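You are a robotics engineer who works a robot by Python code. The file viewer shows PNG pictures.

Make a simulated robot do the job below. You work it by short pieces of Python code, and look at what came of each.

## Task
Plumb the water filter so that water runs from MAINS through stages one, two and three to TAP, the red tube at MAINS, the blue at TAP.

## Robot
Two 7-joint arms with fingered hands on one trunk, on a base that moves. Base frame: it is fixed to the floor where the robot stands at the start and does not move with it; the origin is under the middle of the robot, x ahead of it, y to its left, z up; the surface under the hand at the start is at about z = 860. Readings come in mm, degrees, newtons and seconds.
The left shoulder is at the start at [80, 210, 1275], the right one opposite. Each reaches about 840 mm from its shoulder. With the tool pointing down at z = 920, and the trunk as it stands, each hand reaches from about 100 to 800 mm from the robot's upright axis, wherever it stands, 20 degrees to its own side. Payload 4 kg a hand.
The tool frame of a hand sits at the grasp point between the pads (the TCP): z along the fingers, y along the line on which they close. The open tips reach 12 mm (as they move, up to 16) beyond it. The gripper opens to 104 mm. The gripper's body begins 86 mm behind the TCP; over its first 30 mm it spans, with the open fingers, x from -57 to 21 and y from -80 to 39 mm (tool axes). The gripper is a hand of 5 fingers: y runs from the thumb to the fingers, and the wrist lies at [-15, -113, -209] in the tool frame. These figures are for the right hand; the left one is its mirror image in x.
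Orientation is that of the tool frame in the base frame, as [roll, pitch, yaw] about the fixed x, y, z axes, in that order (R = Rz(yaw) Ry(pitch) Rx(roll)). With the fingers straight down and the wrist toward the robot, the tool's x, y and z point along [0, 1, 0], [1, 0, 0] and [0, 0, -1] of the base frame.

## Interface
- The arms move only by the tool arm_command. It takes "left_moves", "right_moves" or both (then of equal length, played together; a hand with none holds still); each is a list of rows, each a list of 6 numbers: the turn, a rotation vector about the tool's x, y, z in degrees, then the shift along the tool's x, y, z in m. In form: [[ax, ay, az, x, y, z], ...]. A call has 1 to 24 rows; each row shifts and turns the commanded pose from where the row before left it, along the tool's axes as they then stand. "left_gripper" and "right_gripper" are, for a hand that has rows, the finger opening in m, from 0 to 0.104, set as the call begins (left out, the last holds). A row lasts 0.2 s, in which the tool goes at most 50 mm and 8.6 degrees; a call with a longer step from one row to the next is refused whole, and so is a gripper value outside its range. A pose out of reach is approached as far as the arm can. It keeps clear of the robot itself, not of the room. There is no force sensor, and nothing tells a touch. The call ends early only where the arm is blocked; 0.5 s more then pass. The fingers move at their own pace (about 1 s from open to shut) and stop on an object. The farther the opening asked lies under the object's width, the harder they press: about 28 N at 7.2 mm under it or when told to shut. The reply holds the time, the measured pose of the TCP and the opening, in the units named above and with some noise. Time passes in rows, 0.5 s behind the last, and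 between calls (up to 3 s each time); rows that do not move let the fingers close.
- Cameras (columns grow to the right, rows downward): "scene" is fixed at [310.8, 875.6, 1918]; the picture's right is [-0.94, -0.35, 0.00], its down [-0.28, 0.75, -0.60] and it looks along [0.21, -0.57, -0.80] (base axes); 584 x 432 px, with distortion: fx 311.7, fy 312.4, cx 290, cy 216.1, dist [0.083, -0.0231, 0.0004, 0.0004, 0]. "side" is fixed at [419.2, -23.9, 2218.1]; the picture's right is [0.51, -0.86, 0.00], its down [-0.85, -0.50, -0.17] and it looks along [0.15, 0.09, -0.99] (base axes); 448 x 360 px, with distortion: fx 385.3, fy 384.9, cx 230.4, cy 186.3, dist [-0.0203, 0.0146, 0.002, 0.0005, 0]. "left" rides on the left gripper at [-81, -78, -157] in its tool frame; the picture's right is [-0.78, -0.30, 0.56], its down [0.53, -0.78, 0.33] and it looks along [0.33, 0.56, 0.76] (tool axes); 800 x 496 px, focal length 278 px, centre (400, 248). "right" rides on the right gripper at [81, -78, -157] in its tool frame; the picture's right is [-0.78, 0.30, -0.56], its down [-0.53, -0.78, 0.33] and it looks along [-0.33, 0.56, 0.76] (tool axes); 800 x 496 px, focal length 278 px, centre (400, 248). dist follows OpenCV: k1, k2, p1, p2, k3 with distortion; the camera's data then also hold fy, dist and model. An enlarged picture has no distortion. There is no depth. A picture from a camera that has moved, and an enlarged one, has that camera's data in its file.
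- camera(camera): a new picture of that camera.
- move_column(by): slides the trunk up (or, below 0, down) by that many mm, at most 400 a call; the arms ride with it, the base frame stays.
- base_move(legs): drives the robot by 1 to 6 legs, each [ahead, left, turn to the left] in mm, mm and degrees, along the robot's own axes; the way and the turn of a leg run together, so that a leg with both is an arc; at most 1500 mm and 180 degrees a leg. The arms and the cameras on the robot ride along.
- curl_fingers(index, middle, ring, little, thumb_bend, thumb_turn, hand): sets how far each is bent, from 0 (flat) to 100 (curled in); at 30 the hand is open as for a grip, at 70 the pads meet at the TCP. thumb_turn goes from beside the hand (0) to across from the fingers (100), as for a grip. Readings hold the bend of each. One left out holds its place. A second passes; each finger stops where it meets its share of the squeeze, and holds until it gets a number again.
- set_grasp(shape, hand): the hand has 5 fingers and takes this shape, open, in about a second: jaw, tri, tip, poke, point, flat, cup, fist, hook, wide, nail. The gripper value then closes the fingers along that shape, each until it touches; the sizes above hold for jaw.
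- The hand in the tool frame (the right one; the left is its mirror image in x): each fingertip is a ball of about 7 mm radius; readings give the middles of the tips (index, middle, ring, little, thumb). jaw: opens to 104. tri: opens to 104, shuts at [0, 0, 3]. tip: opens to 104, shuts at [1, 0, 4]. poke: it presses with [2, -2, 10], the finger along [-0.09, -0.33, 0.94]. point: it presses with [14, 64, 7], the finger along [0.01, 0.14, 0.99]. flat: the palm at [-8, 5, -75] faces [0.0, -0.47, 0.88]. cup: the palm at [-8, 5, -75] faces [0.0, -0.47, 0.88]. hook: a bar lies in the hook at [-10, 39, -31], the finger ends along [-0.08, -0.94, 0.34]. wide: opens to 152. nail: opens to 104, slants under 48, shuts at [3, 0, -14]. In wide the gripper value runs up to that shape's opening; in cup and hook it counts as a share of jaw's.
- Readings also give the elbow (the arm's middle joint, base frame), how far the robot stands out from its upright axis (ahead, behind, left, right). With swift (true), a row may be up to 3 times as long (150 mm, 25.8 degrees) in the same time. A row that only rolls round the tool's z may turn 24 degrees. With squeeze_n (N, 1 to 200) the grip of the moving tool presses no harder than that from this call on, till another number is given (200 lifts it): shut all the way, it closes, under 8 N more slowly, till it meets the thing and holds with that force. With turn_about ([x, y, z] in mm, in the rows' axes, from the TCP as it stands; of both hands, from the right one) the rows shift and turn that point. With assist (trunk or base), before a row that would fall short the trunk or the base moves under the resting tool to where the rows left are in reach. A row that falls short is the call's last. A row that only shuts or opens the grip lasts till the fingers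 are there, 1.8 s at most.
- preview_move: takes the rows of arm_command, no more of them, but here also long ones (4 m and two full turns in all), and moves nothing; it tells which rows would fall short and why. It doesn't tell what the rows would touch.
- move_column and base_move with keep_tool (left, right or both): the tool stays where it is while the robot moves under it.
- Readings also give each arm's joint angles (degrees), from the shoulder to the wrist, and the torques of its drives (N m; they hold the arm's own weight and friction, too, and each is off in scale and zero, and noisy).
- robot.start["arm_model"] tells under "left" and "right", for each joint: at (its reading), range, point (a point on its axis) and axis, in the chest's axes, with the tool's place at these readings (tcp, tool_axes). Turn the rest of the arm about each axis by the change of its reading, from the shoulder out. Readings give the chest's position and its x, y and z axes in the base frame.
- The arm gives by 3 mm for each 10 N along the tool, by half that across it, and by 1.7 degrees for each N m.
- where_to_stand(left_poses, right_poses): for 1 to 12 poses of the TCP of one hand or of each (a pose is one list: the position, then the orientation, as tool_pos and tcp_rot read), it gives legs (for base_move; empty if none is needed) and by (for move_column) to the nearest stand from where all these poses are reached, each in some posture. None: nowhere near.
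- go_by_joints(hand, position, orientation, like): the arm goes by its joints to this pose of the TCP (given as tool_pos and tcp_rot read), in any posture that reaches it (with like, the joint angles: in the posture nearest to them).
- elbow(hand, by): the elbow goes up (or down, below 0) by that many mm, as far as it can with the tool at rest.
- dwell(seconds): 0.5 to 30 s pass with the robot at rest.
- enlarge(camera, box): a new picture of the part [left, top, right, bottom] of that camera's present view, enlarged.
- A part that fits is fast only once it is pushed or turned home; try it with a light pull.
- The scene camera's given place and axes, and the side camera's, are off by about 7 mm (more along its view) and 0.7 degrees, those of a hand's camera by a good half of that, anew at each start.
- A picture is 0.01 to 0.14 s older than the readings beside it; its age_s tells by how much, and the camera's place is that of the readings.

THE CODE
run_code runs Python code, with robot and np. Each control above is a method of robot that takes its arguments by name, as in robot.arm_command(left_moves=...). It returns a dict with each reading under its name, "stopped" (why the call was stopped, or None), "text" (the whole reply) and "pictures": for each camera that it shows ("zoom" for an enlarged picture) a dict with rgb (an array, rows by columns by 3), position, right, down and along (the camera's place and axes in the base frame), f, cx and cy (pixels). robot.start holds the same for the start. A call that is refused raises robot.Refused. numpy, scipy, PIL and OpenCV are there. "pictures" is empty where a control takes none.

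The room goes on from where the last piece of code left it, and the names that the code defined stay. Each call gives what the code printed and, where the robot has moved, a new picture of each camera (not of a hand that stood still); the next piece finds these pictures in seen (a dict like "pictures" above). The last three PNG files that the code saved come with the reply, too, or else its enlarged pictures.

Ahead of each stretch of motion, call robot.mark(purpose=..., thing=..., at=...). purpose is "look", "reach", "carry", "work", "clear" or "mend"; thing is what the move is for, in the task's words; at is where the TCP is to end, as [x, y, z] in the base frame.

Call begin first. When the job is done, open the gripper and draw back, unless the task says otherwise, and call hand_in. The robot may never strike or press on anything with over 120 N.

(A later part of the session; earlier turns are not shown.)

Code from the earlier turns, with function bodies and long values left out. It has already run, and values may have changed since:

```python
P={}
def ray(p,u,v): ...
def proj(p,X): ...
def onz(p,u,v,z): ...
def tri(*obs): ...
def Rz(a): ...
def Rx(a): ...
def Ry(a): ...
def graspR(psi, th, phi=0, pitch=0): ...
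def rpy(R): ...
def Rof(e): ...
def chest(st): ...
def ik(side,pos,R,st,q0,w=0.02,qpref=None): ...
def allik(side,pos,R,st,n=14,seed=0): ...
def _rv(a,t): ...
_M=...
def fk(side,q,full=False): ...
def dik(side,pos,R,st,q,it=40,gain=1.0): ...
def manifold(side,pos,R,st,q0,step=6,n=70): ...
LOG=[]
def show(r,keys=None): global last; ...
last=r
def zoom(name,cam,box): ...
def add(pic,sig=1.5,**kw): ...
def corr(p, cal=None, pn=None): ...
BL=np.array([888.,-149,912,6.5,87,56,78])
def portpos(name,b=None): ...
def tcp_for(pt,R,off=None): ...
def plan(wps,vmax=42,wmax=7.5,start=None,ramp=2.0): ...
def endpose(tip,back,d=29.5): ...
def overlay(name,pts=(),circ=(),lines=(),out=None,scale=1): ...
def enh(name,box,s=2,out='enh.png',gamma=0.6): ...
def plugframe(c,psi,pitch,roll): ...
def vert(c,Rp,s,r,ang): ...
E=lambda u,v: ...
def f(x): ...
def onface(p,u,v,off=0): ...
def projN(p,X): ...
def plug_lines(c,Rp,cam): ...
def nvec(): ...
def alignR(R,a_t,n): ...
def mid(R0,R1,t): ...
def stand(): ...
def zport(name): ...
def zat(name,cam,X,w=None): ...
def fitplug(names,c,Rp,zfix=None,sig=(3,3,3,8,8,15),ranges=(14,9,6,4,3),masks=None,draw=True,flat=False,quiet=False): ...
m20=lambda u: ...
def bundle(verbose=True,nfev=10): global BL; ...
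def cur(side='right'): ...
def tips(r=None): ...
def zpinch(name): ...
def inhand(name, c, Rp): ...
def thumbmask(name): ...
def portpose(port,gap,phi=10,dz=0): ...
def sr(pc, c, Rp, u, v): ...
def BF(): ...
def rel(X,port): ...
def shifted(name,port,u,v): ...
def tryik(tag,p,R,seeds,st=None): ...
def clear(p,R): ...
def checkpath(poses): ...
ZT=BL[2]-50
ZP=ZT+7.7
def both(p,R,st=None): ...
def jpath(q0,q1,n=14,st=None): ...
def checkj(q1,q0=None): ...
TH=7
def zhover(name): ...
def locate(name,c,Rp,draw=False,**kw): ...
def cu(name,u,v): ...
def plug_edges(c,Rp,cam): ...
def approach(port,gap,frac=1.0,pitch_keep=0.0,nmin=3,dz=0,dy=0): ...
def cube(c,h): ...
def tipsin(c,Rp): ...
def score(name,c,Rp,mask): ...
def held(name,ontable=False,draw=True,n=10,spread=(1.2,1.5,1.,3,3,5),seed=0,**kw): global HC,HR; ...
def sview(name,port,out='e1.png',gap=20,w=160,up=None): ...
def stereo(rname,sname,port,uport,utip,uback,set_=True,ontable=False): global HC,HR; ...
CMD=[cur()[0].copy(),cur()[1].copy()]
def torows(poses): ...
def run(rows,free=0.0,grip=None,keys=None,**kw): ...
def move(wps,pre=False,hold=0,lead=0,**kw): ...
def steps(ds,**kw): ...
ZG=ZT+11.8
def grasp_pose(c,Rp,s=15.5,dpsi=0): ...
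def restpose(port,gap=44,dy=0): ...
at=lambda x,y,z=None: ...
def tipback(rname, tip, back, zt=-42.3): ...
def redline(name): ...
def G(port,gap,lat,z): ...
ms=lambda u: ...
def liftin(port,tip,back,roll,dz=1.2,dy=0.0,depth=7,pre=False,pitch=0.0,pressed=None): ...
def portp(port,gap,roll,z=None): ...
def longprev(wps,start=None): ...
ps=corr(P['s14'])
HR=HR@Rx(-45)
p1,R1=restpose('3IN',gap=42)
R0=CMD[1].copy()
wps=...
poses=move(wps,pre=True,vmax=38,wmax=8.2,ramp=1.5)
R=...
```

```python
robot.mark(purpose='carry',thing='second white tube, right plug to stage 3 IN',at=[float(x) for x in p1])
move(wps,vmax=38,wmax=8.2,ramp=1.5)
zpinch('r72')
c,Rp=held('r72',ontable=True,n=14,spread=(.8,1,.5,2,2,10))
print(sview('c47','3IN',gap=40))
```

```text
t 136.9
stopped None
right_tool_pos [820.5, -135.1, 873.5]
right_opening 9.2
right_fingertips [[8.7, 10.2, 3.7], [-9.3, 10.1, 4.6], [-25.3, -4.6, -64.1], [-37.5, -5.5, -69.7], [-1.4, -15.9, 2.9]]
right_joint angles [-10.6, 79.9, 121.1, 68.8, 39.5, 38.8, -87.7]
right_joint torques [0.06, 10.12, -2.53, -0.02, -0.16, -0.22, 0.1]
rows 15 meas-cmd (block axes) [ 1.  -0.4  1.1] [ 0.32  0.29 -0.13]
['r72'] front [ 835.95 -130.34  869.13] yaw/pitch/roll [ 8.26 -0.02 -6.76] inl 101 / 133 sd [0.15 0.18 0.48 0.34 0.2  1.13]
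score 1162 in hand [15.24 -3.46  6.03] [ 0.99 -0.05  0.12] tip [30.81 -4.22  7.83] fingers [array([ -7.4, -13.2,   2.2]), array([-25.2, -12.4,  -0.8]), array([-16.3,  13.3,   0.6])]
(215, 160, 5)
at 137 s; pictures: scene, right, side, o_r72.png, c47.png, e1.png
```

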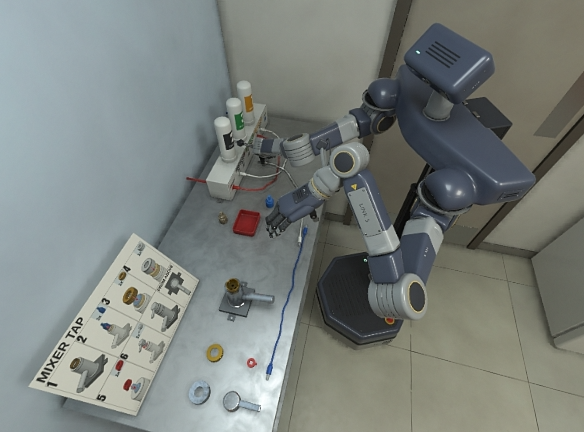

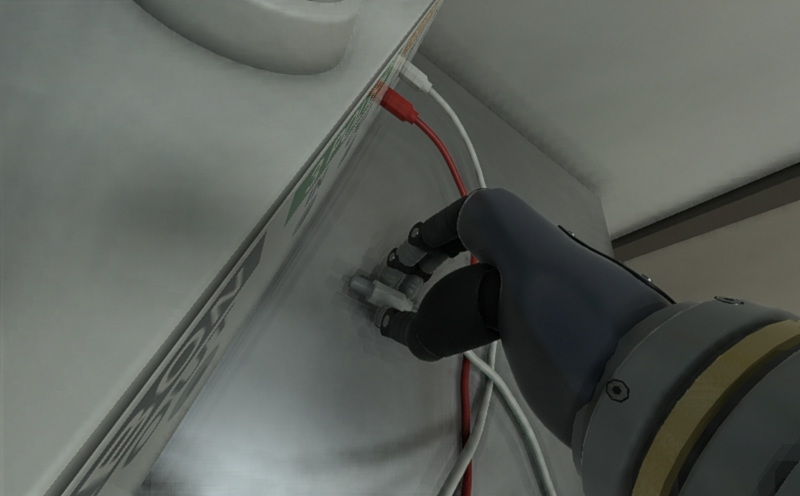

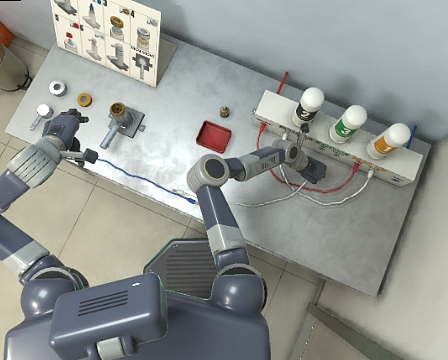

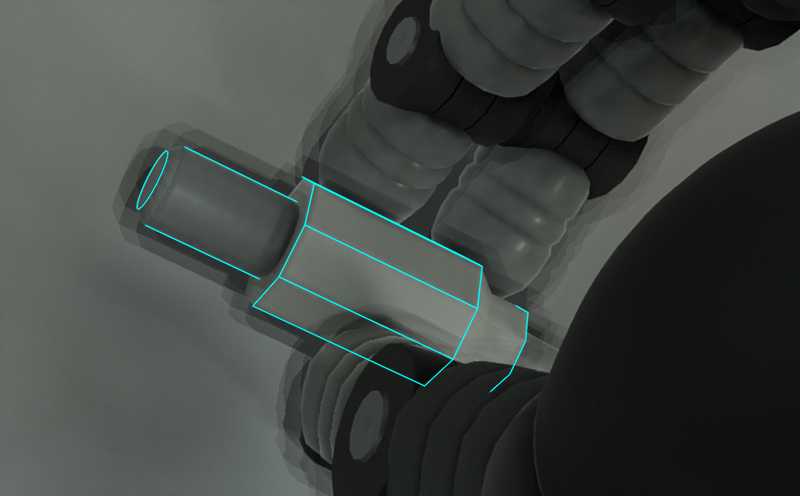

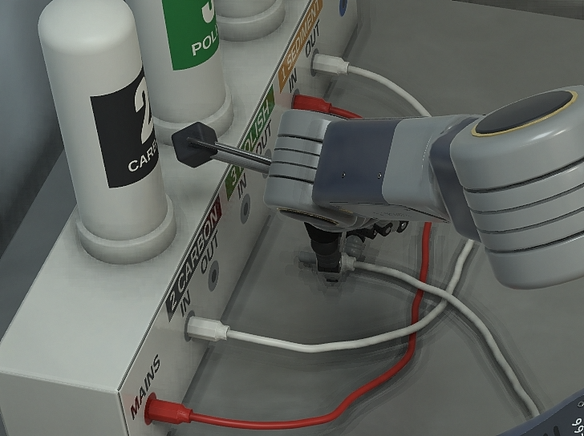

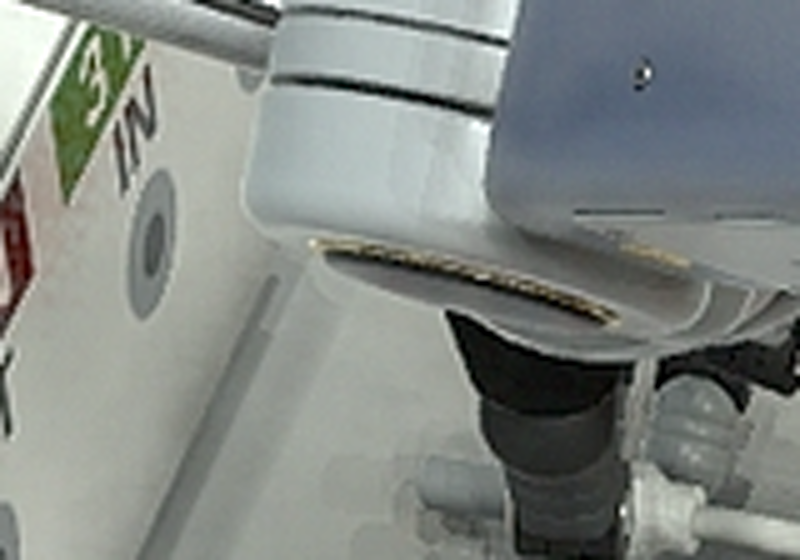

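```python
tm,bm,ts,bs=stereo('r72','c47','3IN',(153,244),(414,479),(699,519),ontable=True)
tp,bk=tipback('r72',tm,bm); print(rel(tp,'3IN'),rel(bk,'3IN'))
poses=liftin('3IN',tp,bk,13,pre=True)
```

```text
['r72'] front [ 835.95 -130.34  869.13] yaw/pitch/roll [ 8.27 -0.02 -6.77] inl 101 / 133 sd [0.15 0.19 0.48 0.33 0.2  1.13]
score 1161 in hand [15.23 -3.46  6.04] [ 0.99 -0.05  0.12] tip [30.81 -4.23  7.84] fingers [array([ -7.4, -13.2,   2.2]), array([-25.2, -12.4,  -0.8]), array([-16.3,  13.3,   0.6])]
c47 port residual [-0.39  0.18]
mono [-41.94   0.15 -40.83] [-87.67  -1.01 -40.82]
stereo [-41.11   1.65 -39.24] [0.8, 0.8] [-87.67  -0.99 -40.92] [0.1, 0.1] len 46.7
[-42.2   -0.59 -42.31] [-88.34  -1.76 -42.29]
yaw 1.5 tip [-42.2   -0.59 -42.31] press 1.1 act-cmd [ 1.  -0.4  1.1] min clear (np.float64(10.5), ('block', 8)) (np.float64(1.5), ('block', 8))
every row is in reach
at 137 s; pictures: scene, side
```

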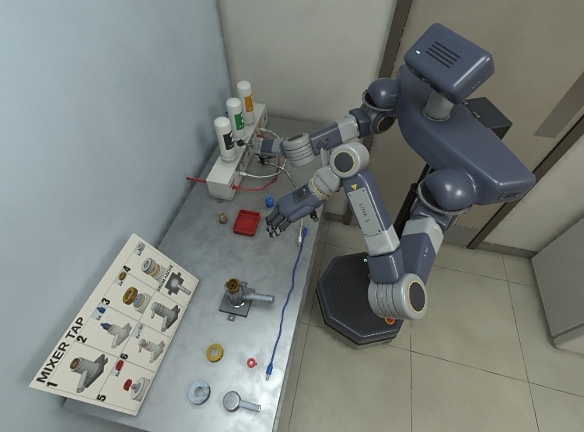

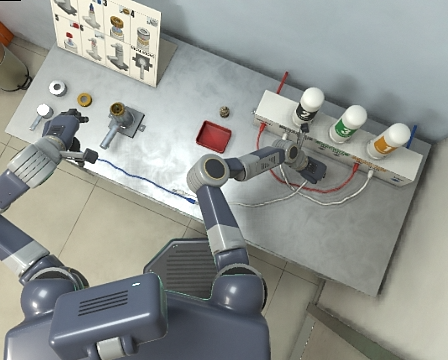

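```python
tp,bk=tipback('r72',tm,bm,zt=-41.7)
robot.mark(purpose='work',thing='second white tube plug into stage 3 IN',at=[float(x) for x in poses[-1][0]])
poses=liftin('3IN',tp,bk,12)
print(sview('c48','3IN'))
zpinch('r73')
```

```text
yaw 1.5 tip [-42.09  -0.29 -41.71] press 1.1 act-cmd [ 1.  -0.4  1.1] min clear (np.float64(10.6), ('block', 8)) (np.float64(1.6), ('block', 8))
t 139.2
stopped None
right_tool_pos [866.6, -130.6, 914.9]
right_opening 8.9
right_fingertips [[8.7, 10.2, 3.7], [-9.3, 10.1, 4.6], [-25.3, -4.6, -64.1], [-37.5, -5.5, -69.7], [-1.4, -15.9, 2.9]]
right_joint angles [0.8, 90.4, 123.7, 61.9, 41.7, 45.4, -99.0]
right_joint torques [-0.39, 13.19, -3.23, -1.97, -0.02, -0.88, 0.18]
rows 9 meas-cmd (block axes) [-1.5 -1.8 -1.2] [0.06 0.14 0.14]
meas - plan [-2.7 -1.  -1. ]
(242, 166, 5)
at 139 s; pictures: scene, right, side, c48.png, e1.png, r73.png
```

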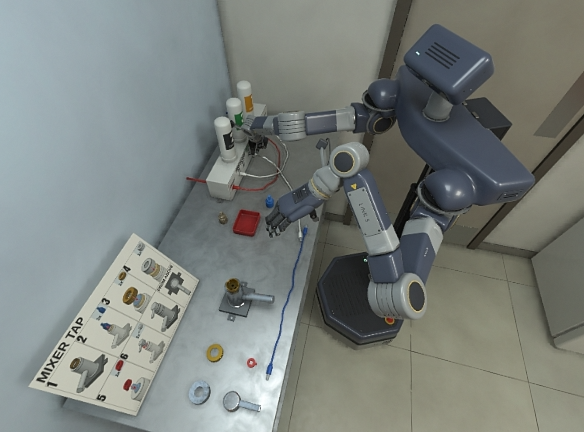

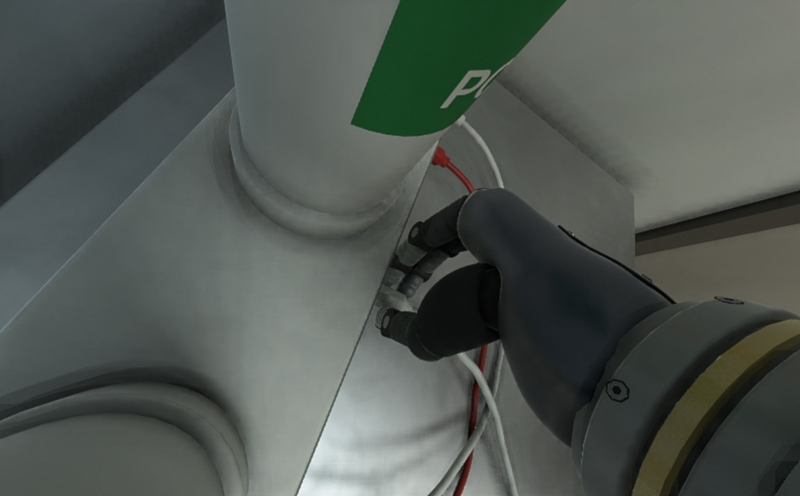

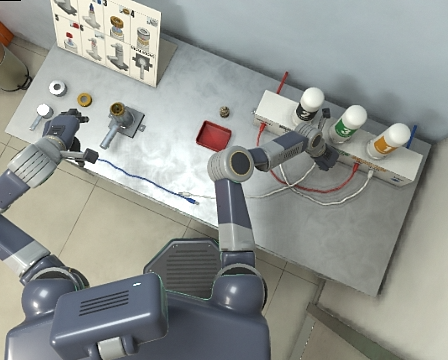

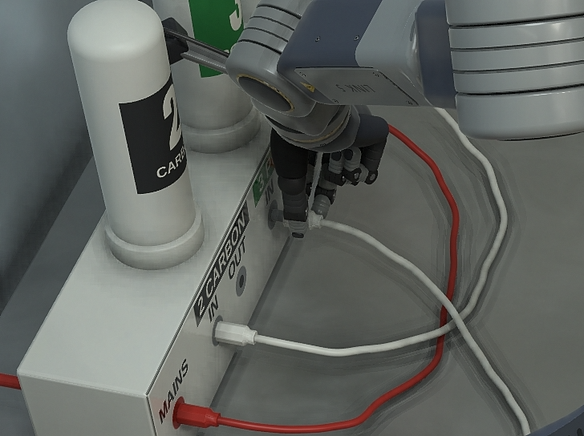

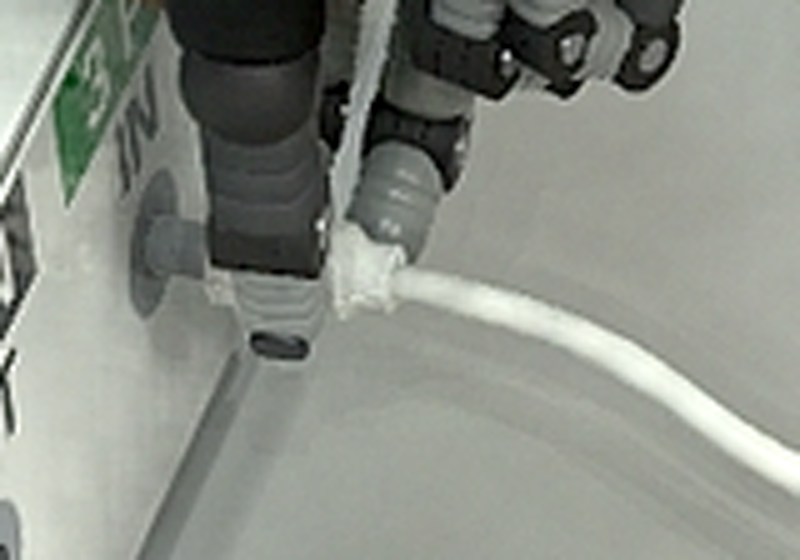

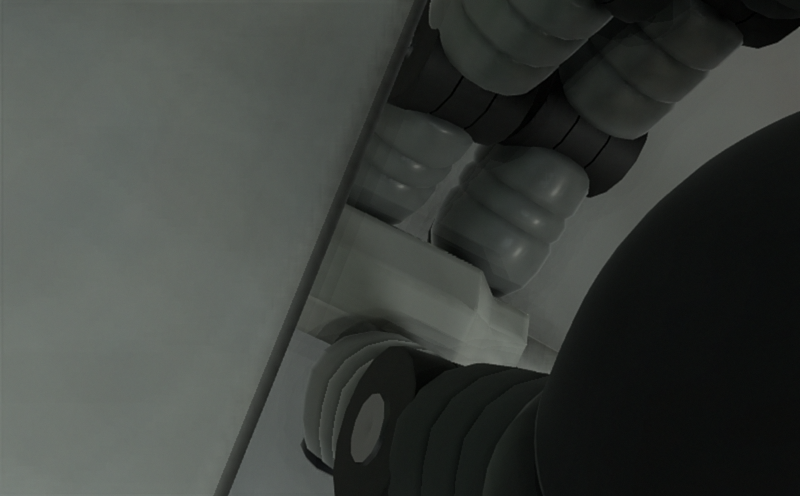

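```python
steps([(1.5,.5,-.4),(1.5,.5,-.4),(1,.2,0),(.5,0,0),(.5,0,0),(6,.9,-.3),(7,1.0,-.3),(4,.6,0)],grip=0,squeeze_n=28)
print(sview('c49','3IN'))
```

```text
t 141.2
stopped None
right_tool_pos [880.6, -127.4, 914.3]
right_opening 5.9
right_fingertips [[6.4, 8.7, 3.5], [-8.5, 9.8, 4.5], [-25.0, -4.5, -65.9], [-36.4, -5.5, -71.2], [-3.3, -14.0, 2.0]]
right_joint angles [3.1, 88.2, 122.3, 54.8, 40.6, 49.9, -96.0]
right_joint torques [-2.4, 16.78, -3.32, -6.58, 1.17, -3.17, 0.53]
rows 8 meas-cmd (block axes) [-9.2 -4.  -0.4] [-0.19  0.86 -0.19]
(242, 166, 5)
at 141 s; pictures: scene, right, side, c49.png, e1.png
```

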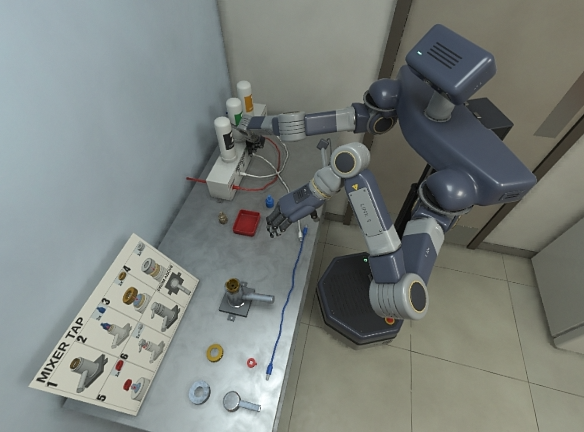

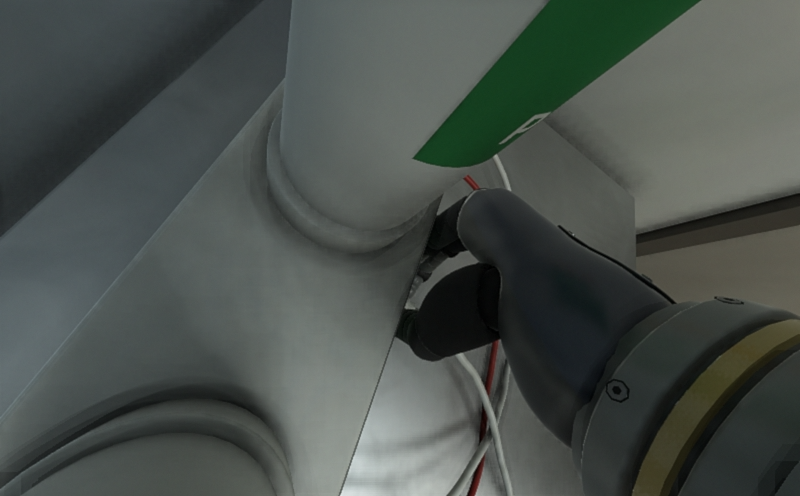

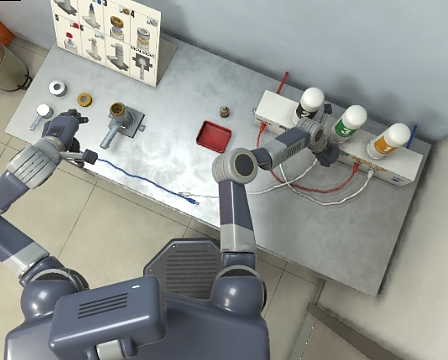

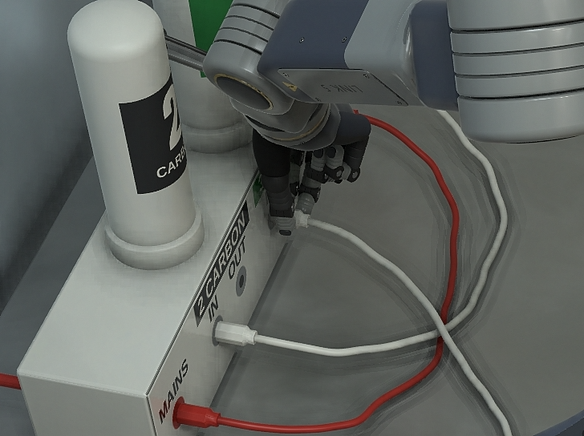

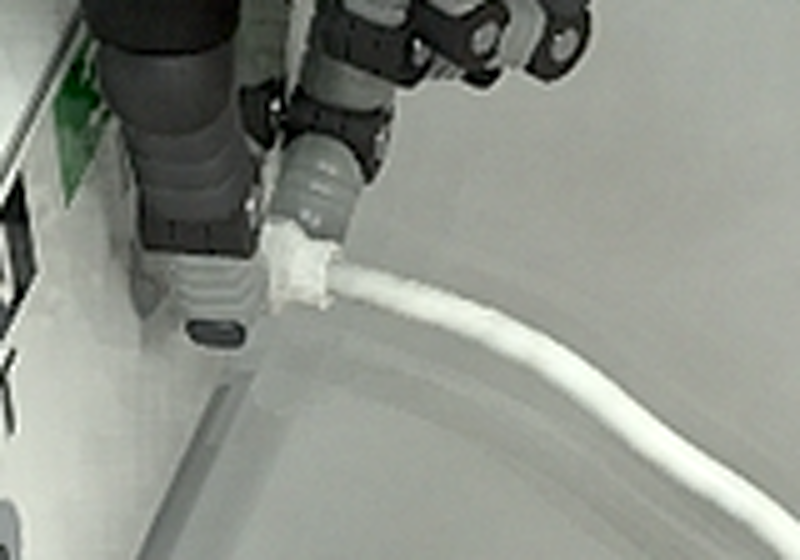

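```python
print(rel(onz(corr(P['c49']),*cu('c49',333,274),BL[2]),'3IN'))
steps([(-6,-1.7,.4),(-5,-1.5,.4),(-4.5,-.7,0)])
print(sview('c50','3IN'))
S_=robot.camera(camera='side')['pictures']['side']
zoom('s15','side',[150,165,225,225])
zoom('c51','scene',[260,195,357,267])
```

```text
[-29.92   0.57   0.  ]
t 142.3
stopped None
right_tool_pos [877.6, -127.2, 915.2]
right_opening 6.5
right_fingertips [[9.4, 9.0, 3.8], [-11.2, 7.4, 4.0], [-25.0, -4.5, -65.9], [-36.4, -5.5, -71.2], [-1.4, -13.8, 3.3]]
right_joint angles [1.6, 89.8, 123.2, 59.5, 41.6, 46.4, -98.2]
right_joint torques [-0.44, 12.19, -1.99, -0.07, -0.21, 0.03, -0.04]
rows 3 meas-cmd (block axes) [ 3.3  0.4 -0.3] [ 0.04 -0.16  0.34]
(242, 166, 5)
at 142 s; pictures: scene, right, left, side, e1.png, s15.png, c51.png
```

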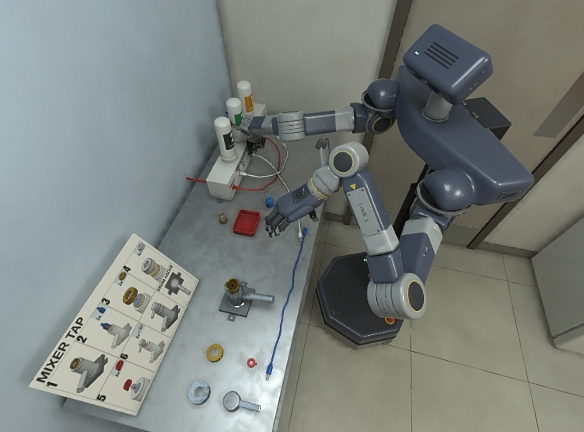

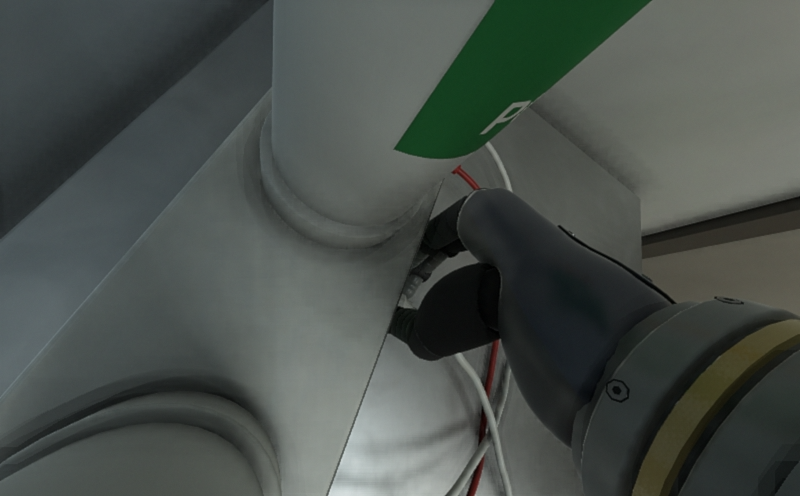

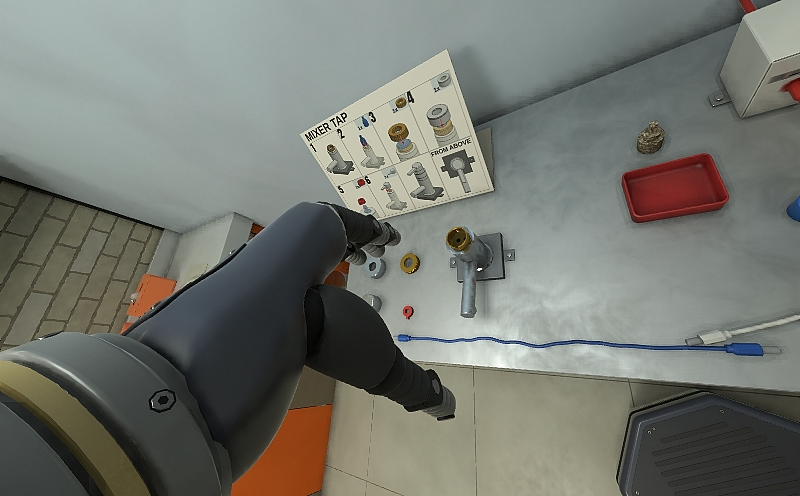

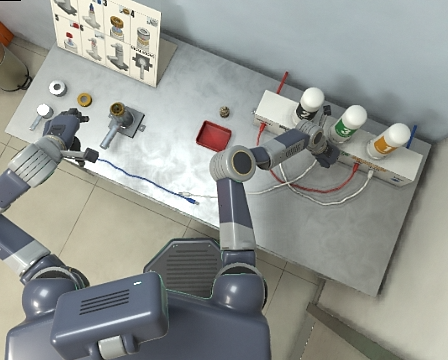

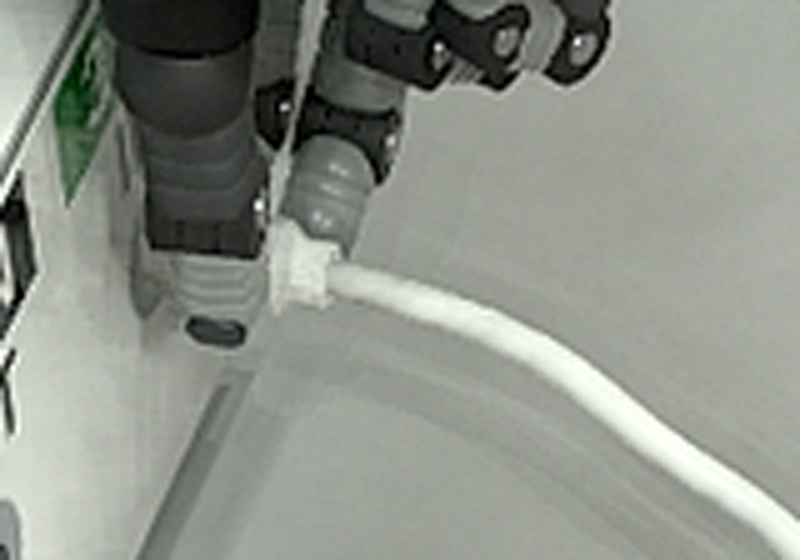

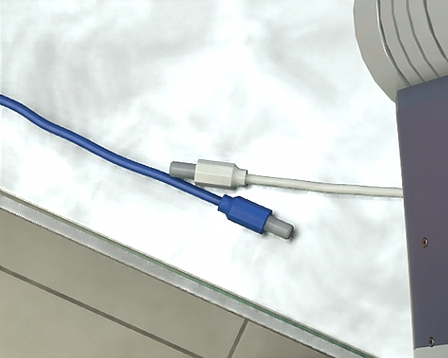

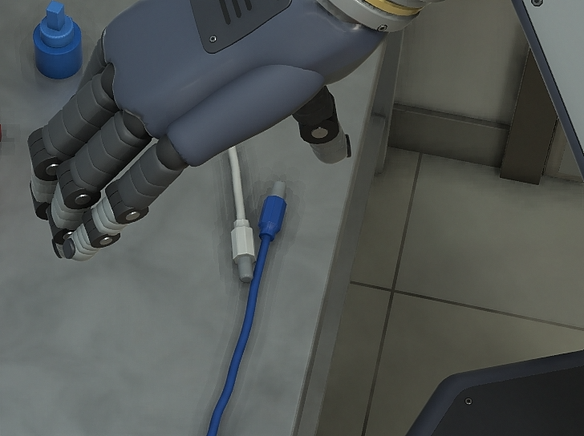

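```python
ps=corr(P['s15']); pc=corr(P['c51'])
wt=tri((ps,169,168),(pc,246,281)); wb=tri((ps,246,178),(pc,241,221)); print(wt,wb)
bt=tri((ps,293,233),(pc,279,182)); bb=tri((ps,221,203),(pc,266,238)); print(bt,bb)
wt_=onz(ps,169,168,ZP); wb_=onz(ps,246,178,ZP); bt_=onz(ps,293,233,ZP); bb_=onz(ps,221,203,ZP); print(wt_,wb_,bt_,bb_)
a=wt_-wb_; psi=np.degrees(np.arctan2(a[1],a[0])); a/=np.linalg.norm(a); print(psi)
cW,RW=plugframe((wt_+wb_)/2+a*(45.75/2-15.7),psi,0,0)
loc=lambda X:(RW.T@(X-cW)).round(1)
print('blue tube',[loc(onz(ps,u,v,ZT+4)) for u,v in[(140,168),(180,184),(200,193),(218,201)]],'neck',loc(bb_),'tip',loc(bt_))
pg,Rg=grasp_pose(cW,RW,15.5); print(pg)
n=nvec(); p0,R0=cur()
ph=pg+RW@np.array([8,-2,35.])
wps=[(p0-n*8+[0,0,18],R0),(p0-n*65+[0,0,55],R0),(np.array([640,-30,975.]),mid(R0,Rg,.5)),(np.array([545,140,945.]),mid(R0,Rg,.85)),(ph,Rg)]
poses=move(wps,pre=True,lead=2,wmax=8.2,vmax=46)
checkpath(poses)
q=last['right_joint angles']
for p,R in poses:
    q,err,el,mg=dik('right',p,R,stand(),q,it=10,gain=.3); print(p.round(0),q.round(0),round(err,1),el.round(0),round(mg))
```

```text
(array([503.66, 234.5 , 865.91]), [0.4, 0.4]) (array([522.04, 191.47, 868.16]), [0.6, 0.6])
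(array([508.43, 150.38, 866.39]), [0.7, 0.7]) (array([502.  , 196.85, 865.27]), [0.8, 0.8])
[503.13 234.13 867.48] [521.49 191.48 867.48] [507.66 150.13 867.48] [501.08 196.36 867.48]
113.29130946544308
blue tube [array([33.8,  1.8, -3.7]), array([ 8.6,  8.2, -3.7]), array([-4. , 12. , -3.7]), array([-15.4,  15.4,  -3.7])] neck [-17.8  16.8   0. ] tip [-62.9  29.1   0. ]
[515.6  204.76 871.58]
20 rows; every row is in reach
clearance [np.float64(5.4), np.float64(7.5), np.float64(12.7), np.float64(37.5), np.float64(63.2), np.float64(95.3), np.float64(131.1), np.float64(157.5), np.float64(174.4), np.float64(191.0), np.float64(207.5), np.float64(223.4), np.float64(237.7), np.float64(251.1), np.float64(263.8), np.float64(274.7), np.float64(281.7), np.float64(288.6), np.float64(291.8)] (np.float64(5.4), ('block', 8))
[ 874. -128.  916.] [  0.  88. 120.  59.  46.  48. -99.] 0.0 [ 597.   78. 1276.] 27
[ 872. -128.  926.] [  -1.   88.  117.   61.   49.   49. -102.] 0.0 [ 592.   84. 1276.] 30
[ 853. -130.  952.] [  -5.   91.  115.   69.   53.   49. -108.] 0.0 [ 579.  101. 1292.] 32
[ 814. -135.  970.] [ -11.   95.  113.   82.   58.   47. -115.] 0.0 [ 558.  121. 1308.] 29
[ 784. -132.  972.] [ -15.   97.  115.   92.   65.   39. -130.] 0.0 [ 539.  135. 1323.] 27
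[ 756. -123.  973.] [ -19.  101.  118.  102.   74.   31. -146.] 0.0 [ 522.  144. 1342.] 23
[ 731. -109.  974.] [ -22.  104.  122.  110.   88.   24. -166.] 0.0 [ 506.  148. 1361.] 6
[707. -92. 974.] [ -37.   82.  106.  116.  111.   48. -172.] 10.3 [ 437.  191. 1238.] 0
[684. -73. 975.] [ -49.   59.   98.  122.  125.   67. -171.] 0.0 [ 370.  165. 1125.] 1
[662. -52. 975.] [ -61.   44.   96.  127.  134.   78. -166.] 0.0 [ 320.  115. 1063.] 6
[640. -30. 975.] [ -74.   35.  100.  131.  141.   83. -162.] 0.0 [ 283.   66. 1031.] 10
[619.  -4. 973.] [ -89.   32.  108.  134.  144.   82. -161.] 0.0 [ 248.   37. 1026.] 11
[598.  30. 969.] [-100.   37.  112.  134.  142.   76. -163.] 0.0 [ 210.   33. 1042.] 7
[579.  68. 962.] [-107.   44.  114.  133.  139.   69. -166.] 0.0 [ 176.   34. 1067.] 0
[560. 107. 954.] [-107.   52.  114.  130.  137.   60. -172.] 18.5 [ 155.   51. 1100.] 0
[543. 143. 944.] [-107.   55.  115.  127.  137.   55. -172.] 54.3 [ 149.   56. 1111.] 0
[528. 178. 928.] [-107.   54.  115.  122.  139.   52. -172.] 90.5 [ 151.   54. 1107.] 0
[518. 204. 912.] [-107.   52.  115.  118.  141.   50. -172.] 114.4 [ 157.   50. 1097.] 0
[514. 213. 907.] [-107.   51.  115.  117.  141.   49. -172.] 121.5 [ 159.   48. 1093.] 0
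at 142 s; pictures: scene, side
```

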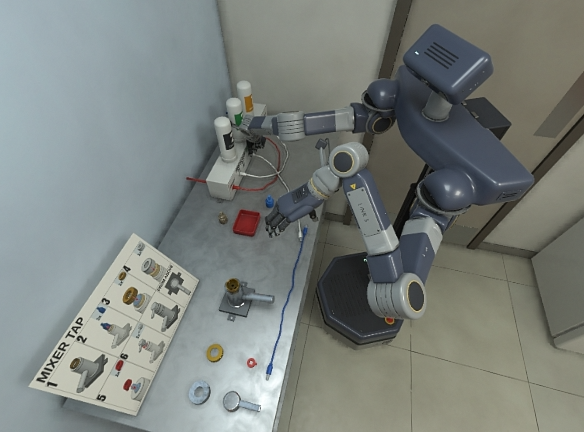

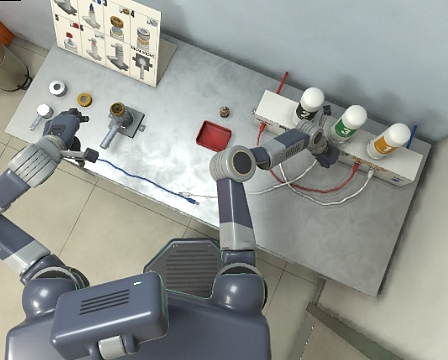

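```python
rows,poses=plan(wps,start=(CMD[0],CMD[1]),wmax=8.2,vmax=46)
r=robot.preview_move(right_moves=rows); print(r['text'][:1500]); print([k for k in r.keys()])
print(_M['right'][5])
for q0 in ([-84,55,135,122,-2,-53,-48],[-60,80,150,110,10,-30,-50],[-30,40,60,120,-40,-90,-30],[20,60,20,110,-60,-90,-30]):
    q,err,el,mg=dik('right',pg,Rg,stand(),q0,gain=.3); print(q.round(0),round(err,1),el.round(0),round(mg))
```

```text
every row is in reach
right fingertips at the last pose, as now bent (base frame): [[519.0, 226.0, 906.0], [526.0, 207.0, 904.0], [520.0, 180.0, 970.0], [523.0, 168.0, 974.0], [502.0, 207.0, 905.0]]
['stopped', 'text', 'every row is in reach', 'right fingertips at the last pose, as now bent (base frame)', 'pictures']
[[-107.  107.]
 [ -66.  124.]
 [-147.  147.]
 [   2.  147.]
 [-164.  164.]
 [-115.  115.]
 [-172.  172.]]
[-94.  78. 134. 112. -11. -28. -58.] 0.0 [ 163.  136. 1230.] 13
[-92.  81. 136. 112.  -7. -28. -65.] 0.0 [ 173.  146. 1244.] 11
[-71. -10.  27. 112. -24. -74.  57.] 0.0 [ 357. -162.  984.] 35
[-43.  -8.   2. 112. -26. -72.  53.] 0.0 [ 333. -156.  983.] 35
at 142 s; pictures: scene, side
```

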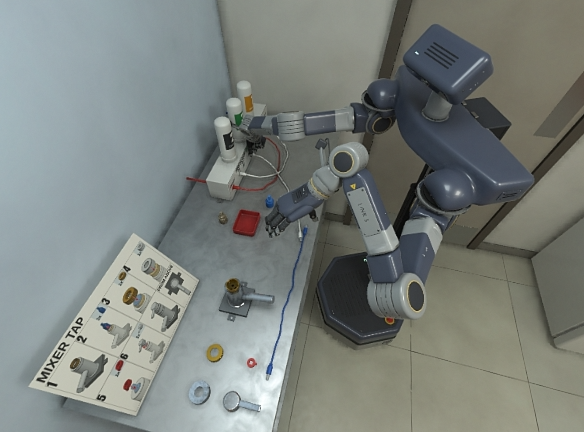

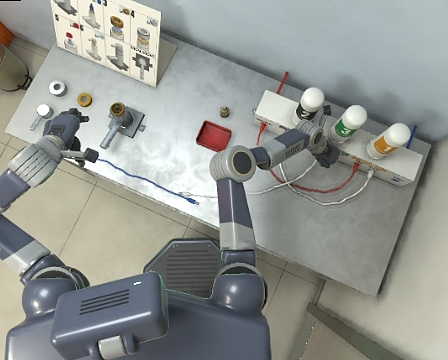

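```python
print([ (l['t'],l['right_elbow']) for l in LOG if 111<l.get('t',0)<121])
Rh=lambda h,roll=-3:graspR(h,TH,roll)
chain=wps+[(pg+RW@np.array([0,-18,0]),Rh(108)),(at(585,170),Rh(80)),(at(612,90),Rh(52)),(at(655,15),Rh(28)),(G('2OUT',190,10,ZT+45),Rh(12)),(G('2OUT',120,0,ZT+45),Rh(7)),portp('2OUT',27,-3,ZG),portp('2OUT',0,-3),portp('2OUT',-25,-3)]
longprev(chain)
zat('s16','side',np.array([680,-10,ZP]),w=150)
```

```text
[(111.7, [206.1, 110.6, 1104.6]), (114.5, [222.7, 127.2, 1112.8]), (116.2, [224.3, 124.6, 1110.4]), (120.3, [532.5, 143.6, 1257.2])]
every row is in reach
at 142 s; pictures: scene, side, s16.png
```

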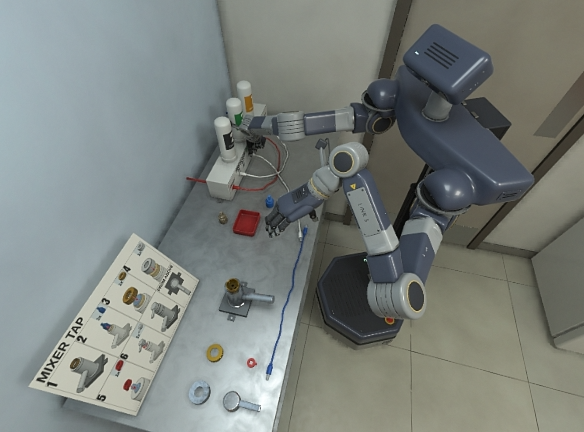

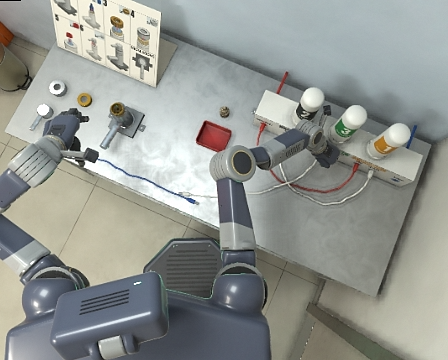

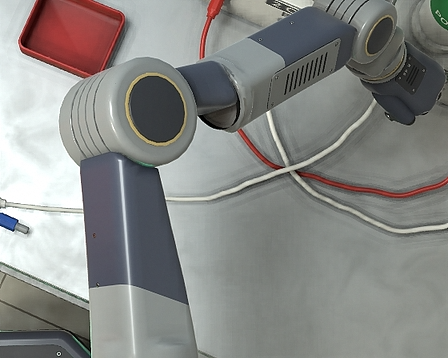

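```python
robot.mark(purpose='reach',thing='second white tube, free plug',at=[float(x) for x in pg])
move(wps,lead=2,wmax=8.2,vmax=46,grip=30,free=0.7)
print(last['right_elbow'],last['chest position'],last['left_tool_pos'])
zhover('r74')
cW2,RW2=locate('r74',cW,RW,ranges=(22,14,9,6,4,3),draw=True)
zat('c52','scene',portpos('3IN')-nvec()*60)
```

```text
t 149.3
stopped None
right_tool_pos [512.0, 213.0, 908.6]
right_opening 30.3
right_fingertips [[8.8, 22.3, 3.5], [-9.1, 23.1, 4.2], [-25.1, -7.1, -54.5], [-36.6, -7.3, -61.9], [0.5, -23.1, 3.0]]
right_joint angles [-64.6, -4.5, 22.1, 116.5, 154.9, 81.4, -128.9]
right_joint torques [0.37, 2.8, 0.84, 4.78, -0.34, -0.69, 0.12]
rows 20 meas-cmd (block axes) [-2.3  0.4  2. ] [ 0.19  0.08 -0.16]
[345.1, -136.8, 976.5] [170.3, 44.3, 1274.1] [464.1, 439.8, 1278.7]
['r74'] front [509.48 218.86 867.49] yaw/pitch/roll [112.9   -0.01 -10.18] inl 76 / 152 sd [0.07 0.1  0.1  0.4  0.21 1.15]
at 149 s; pictures: scene, right, side, r74.png, o_r74.png, c52.png
```

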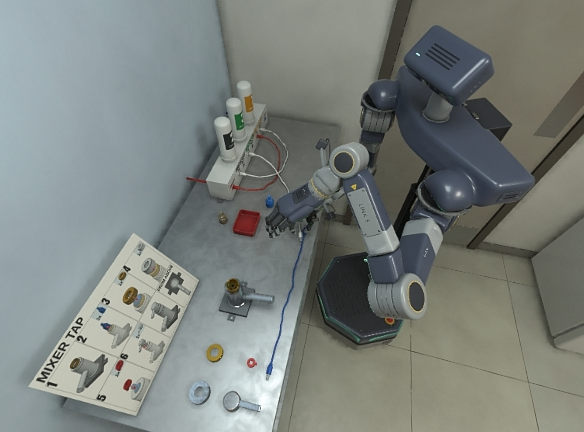

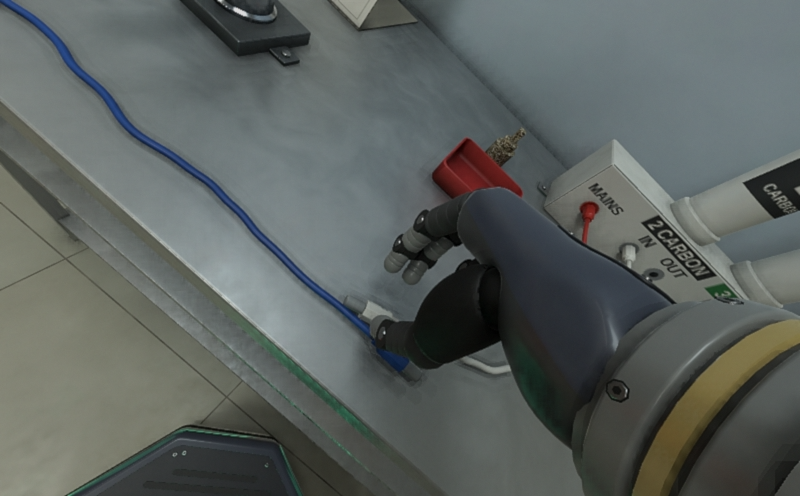

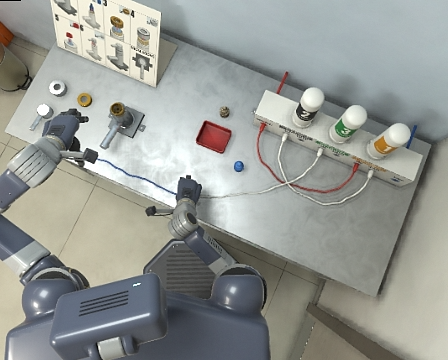

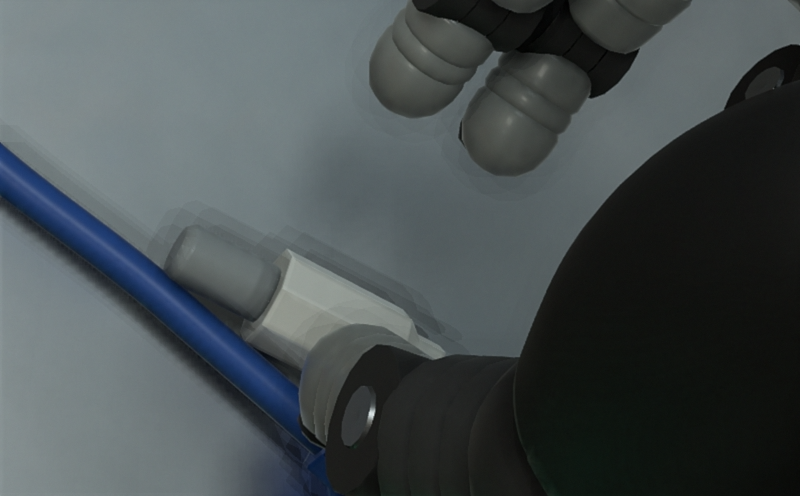

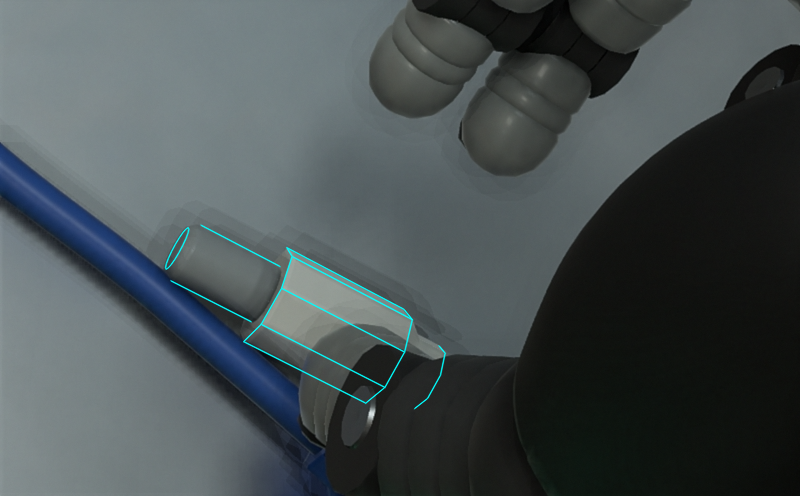

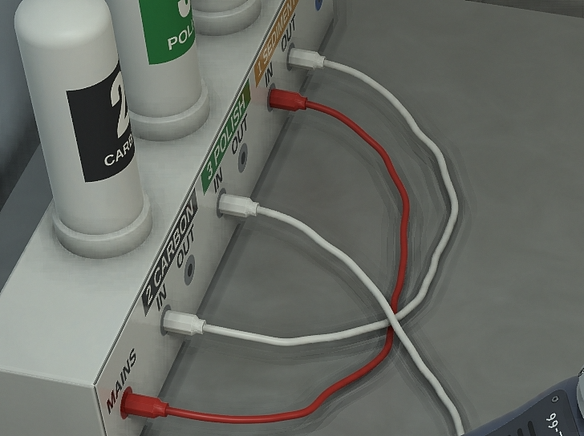

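```python
cW,RW=cW2,Rz(113.0)
print(tipsin(cW,RW))
th=np.array(last['right_fingertips'][4])
def TP(x,y,z,h): R=Rh(h); return (cW+RW@np.array([x,y,z],float)-R@th,R)
wps=[TP(-7,15,17,113),TP(-7,12,9.5,112),TP(-9,3,8,109.5),TP(-13,-4,3.5,106.5),TP(-16.5,-7,0.3,105)]
wps[-1][0][2]=ZG
for w in wps: print(w[0].round(1))
move(wps,pre=True,vmax=7,ramp=1.2)
rows=torows([(CMD[0],CMD[1]),TP(-7,18,25,113)]+wps[:2]+[TP(-8,7.5,8.8,111)]+wps[2:])
run(rows)
zpinch('r75')
c2,R2=locate('r75',cW+RW@np.array([0,-21,0]),Rz(105)@Rx(-10),ranges=(30,22,14,9,6,4,3),draw=True)
print(tipsin(c2,R2))
```

```text
[array([  2.8, -22.4,  39.9]), array([-14.8, -23.4,  37. ]), array([-5.6, 22.9, 37. ])]
[519.8 214.7 888.6]
[522.7 215.5 881.1]
[532.1 216.2 879.6]
[540.5 214.1 875.1]
[544.7 211.5 871.6]
9 rows; every row is in reach
t 151.3
stopped None
right_tool_pos [545.1, 212.6, 873.7]
right_opening 30.8
right_fingertips [[8.8, 22.3, 3.5], [-9.1, 23.1, 4.2], [-25.1, -7.1, -54.5], [-36.6, -7.3, -61.9], [0.5, -23.1, 3.0]]
right_joint angles [-61.9, -3.4, 23.5, 108.3, 152.2, 76.7, -122.6]
right_joint torques [0.68, 2.91, 0.98, 3.92, -0.35, -0.28, 0.0]
rows 7 meas-cmd (block axes) [0.5 1.  2.1] [0.01 0.02 0.03]
['r75'] front [532.06 227.4  867.48] yaw/pitch/roll [ 91.34   0.01 -15.89] inl 25 / 152 sd [0.21 0.14 0.11 0.7  0.29 1.32]
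[array([ -0.9, -32.3,   5. ]), array([-17.9, -37.4,   2.1]), array([-19.7,   9.8,   2.1])]
at 151 s; pictures: scene, right, side, r75.png, o_r75.png
```

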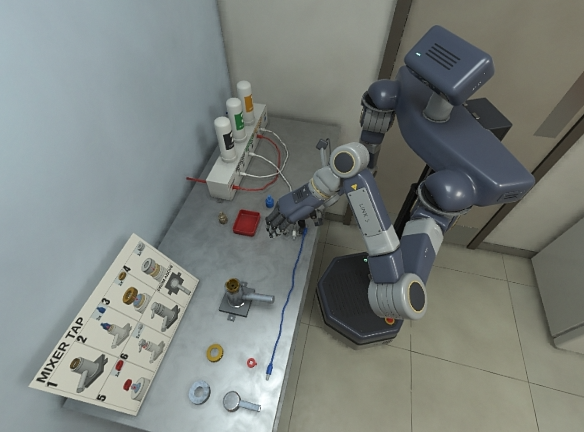

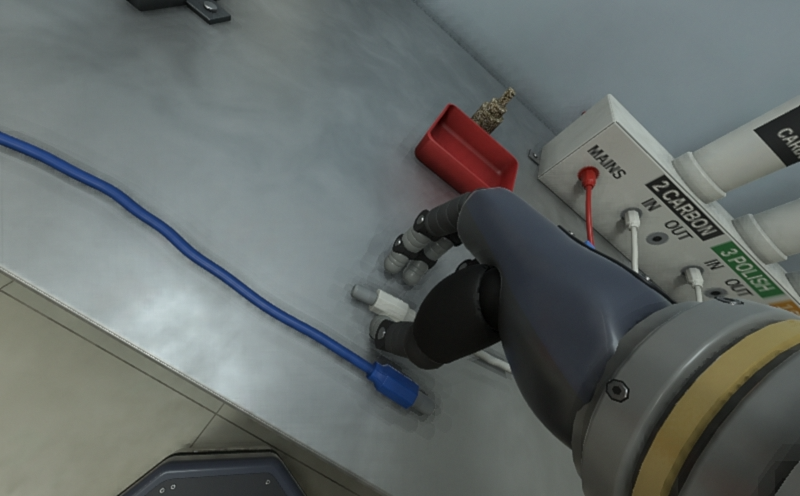

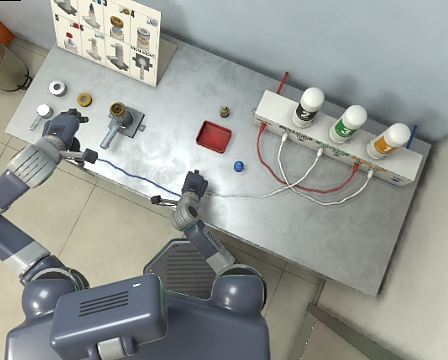

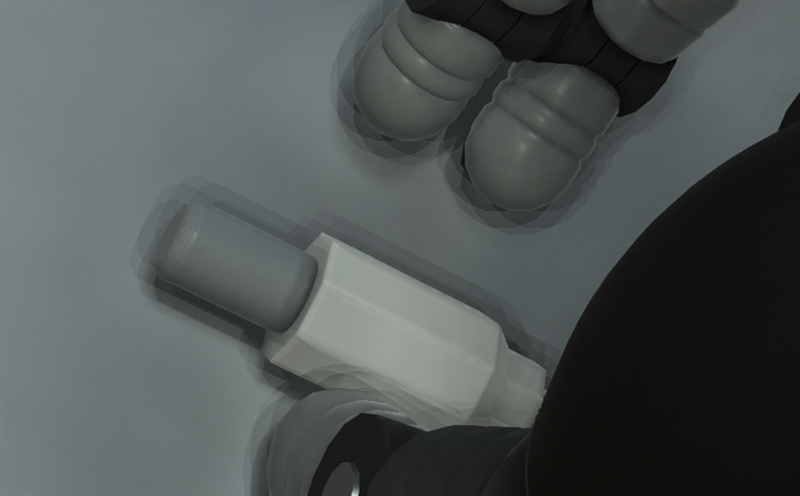

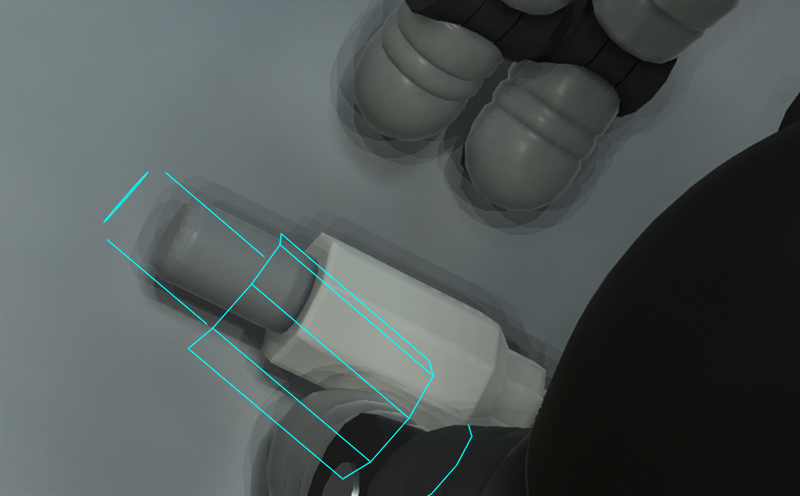

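```python
def pickplug(name,utip,uback,roll=0):
    p=corr(P[name]); t=onz(p,*utip,ZP); b=onz(p,*uback,ZP); a=(t-b)/np.linalg.norm(t-b); psi=np.degrees(np.arctan2(a[1],a[0]))
    c=(t+b)/2+a*(45.75/2-15.7); best=None
    for r in (-22,-11,0,11):
        cc,RR=locate(name,c,Rz(psi)@Rx(r),ranges=(9,6,4,3),quiet=True); s=score(name,cc,RR,thumbmask(name))
        if best is None or s>best[0]: best=(s,cc,RR)
    print('len',np.linalg.norm(t-b).round(1),'score',round(best[0]))
    return locate(name,best[1],best[2],ranges=(4,3),draw=True)
c2,R2=pickplug('r75',(170,232),(532,408))
print(tipsin(c2,R2))
```

```text
len 47.4 score 1217
['r75'] front [536.5  221.7  867.51] yaw/pitch/roll [106.57  -0.09  -4.74] inl 105 / 133 sd [0.06 0.07 0.1  0.33 0.18 1.34]
[array([ -2.6, -28.3,   5. ]), array([-20.3, -28.8,   2.1]), array([-9.7, 17.2,  2.1])]
at 151 s; pictures: o_r75.png
```

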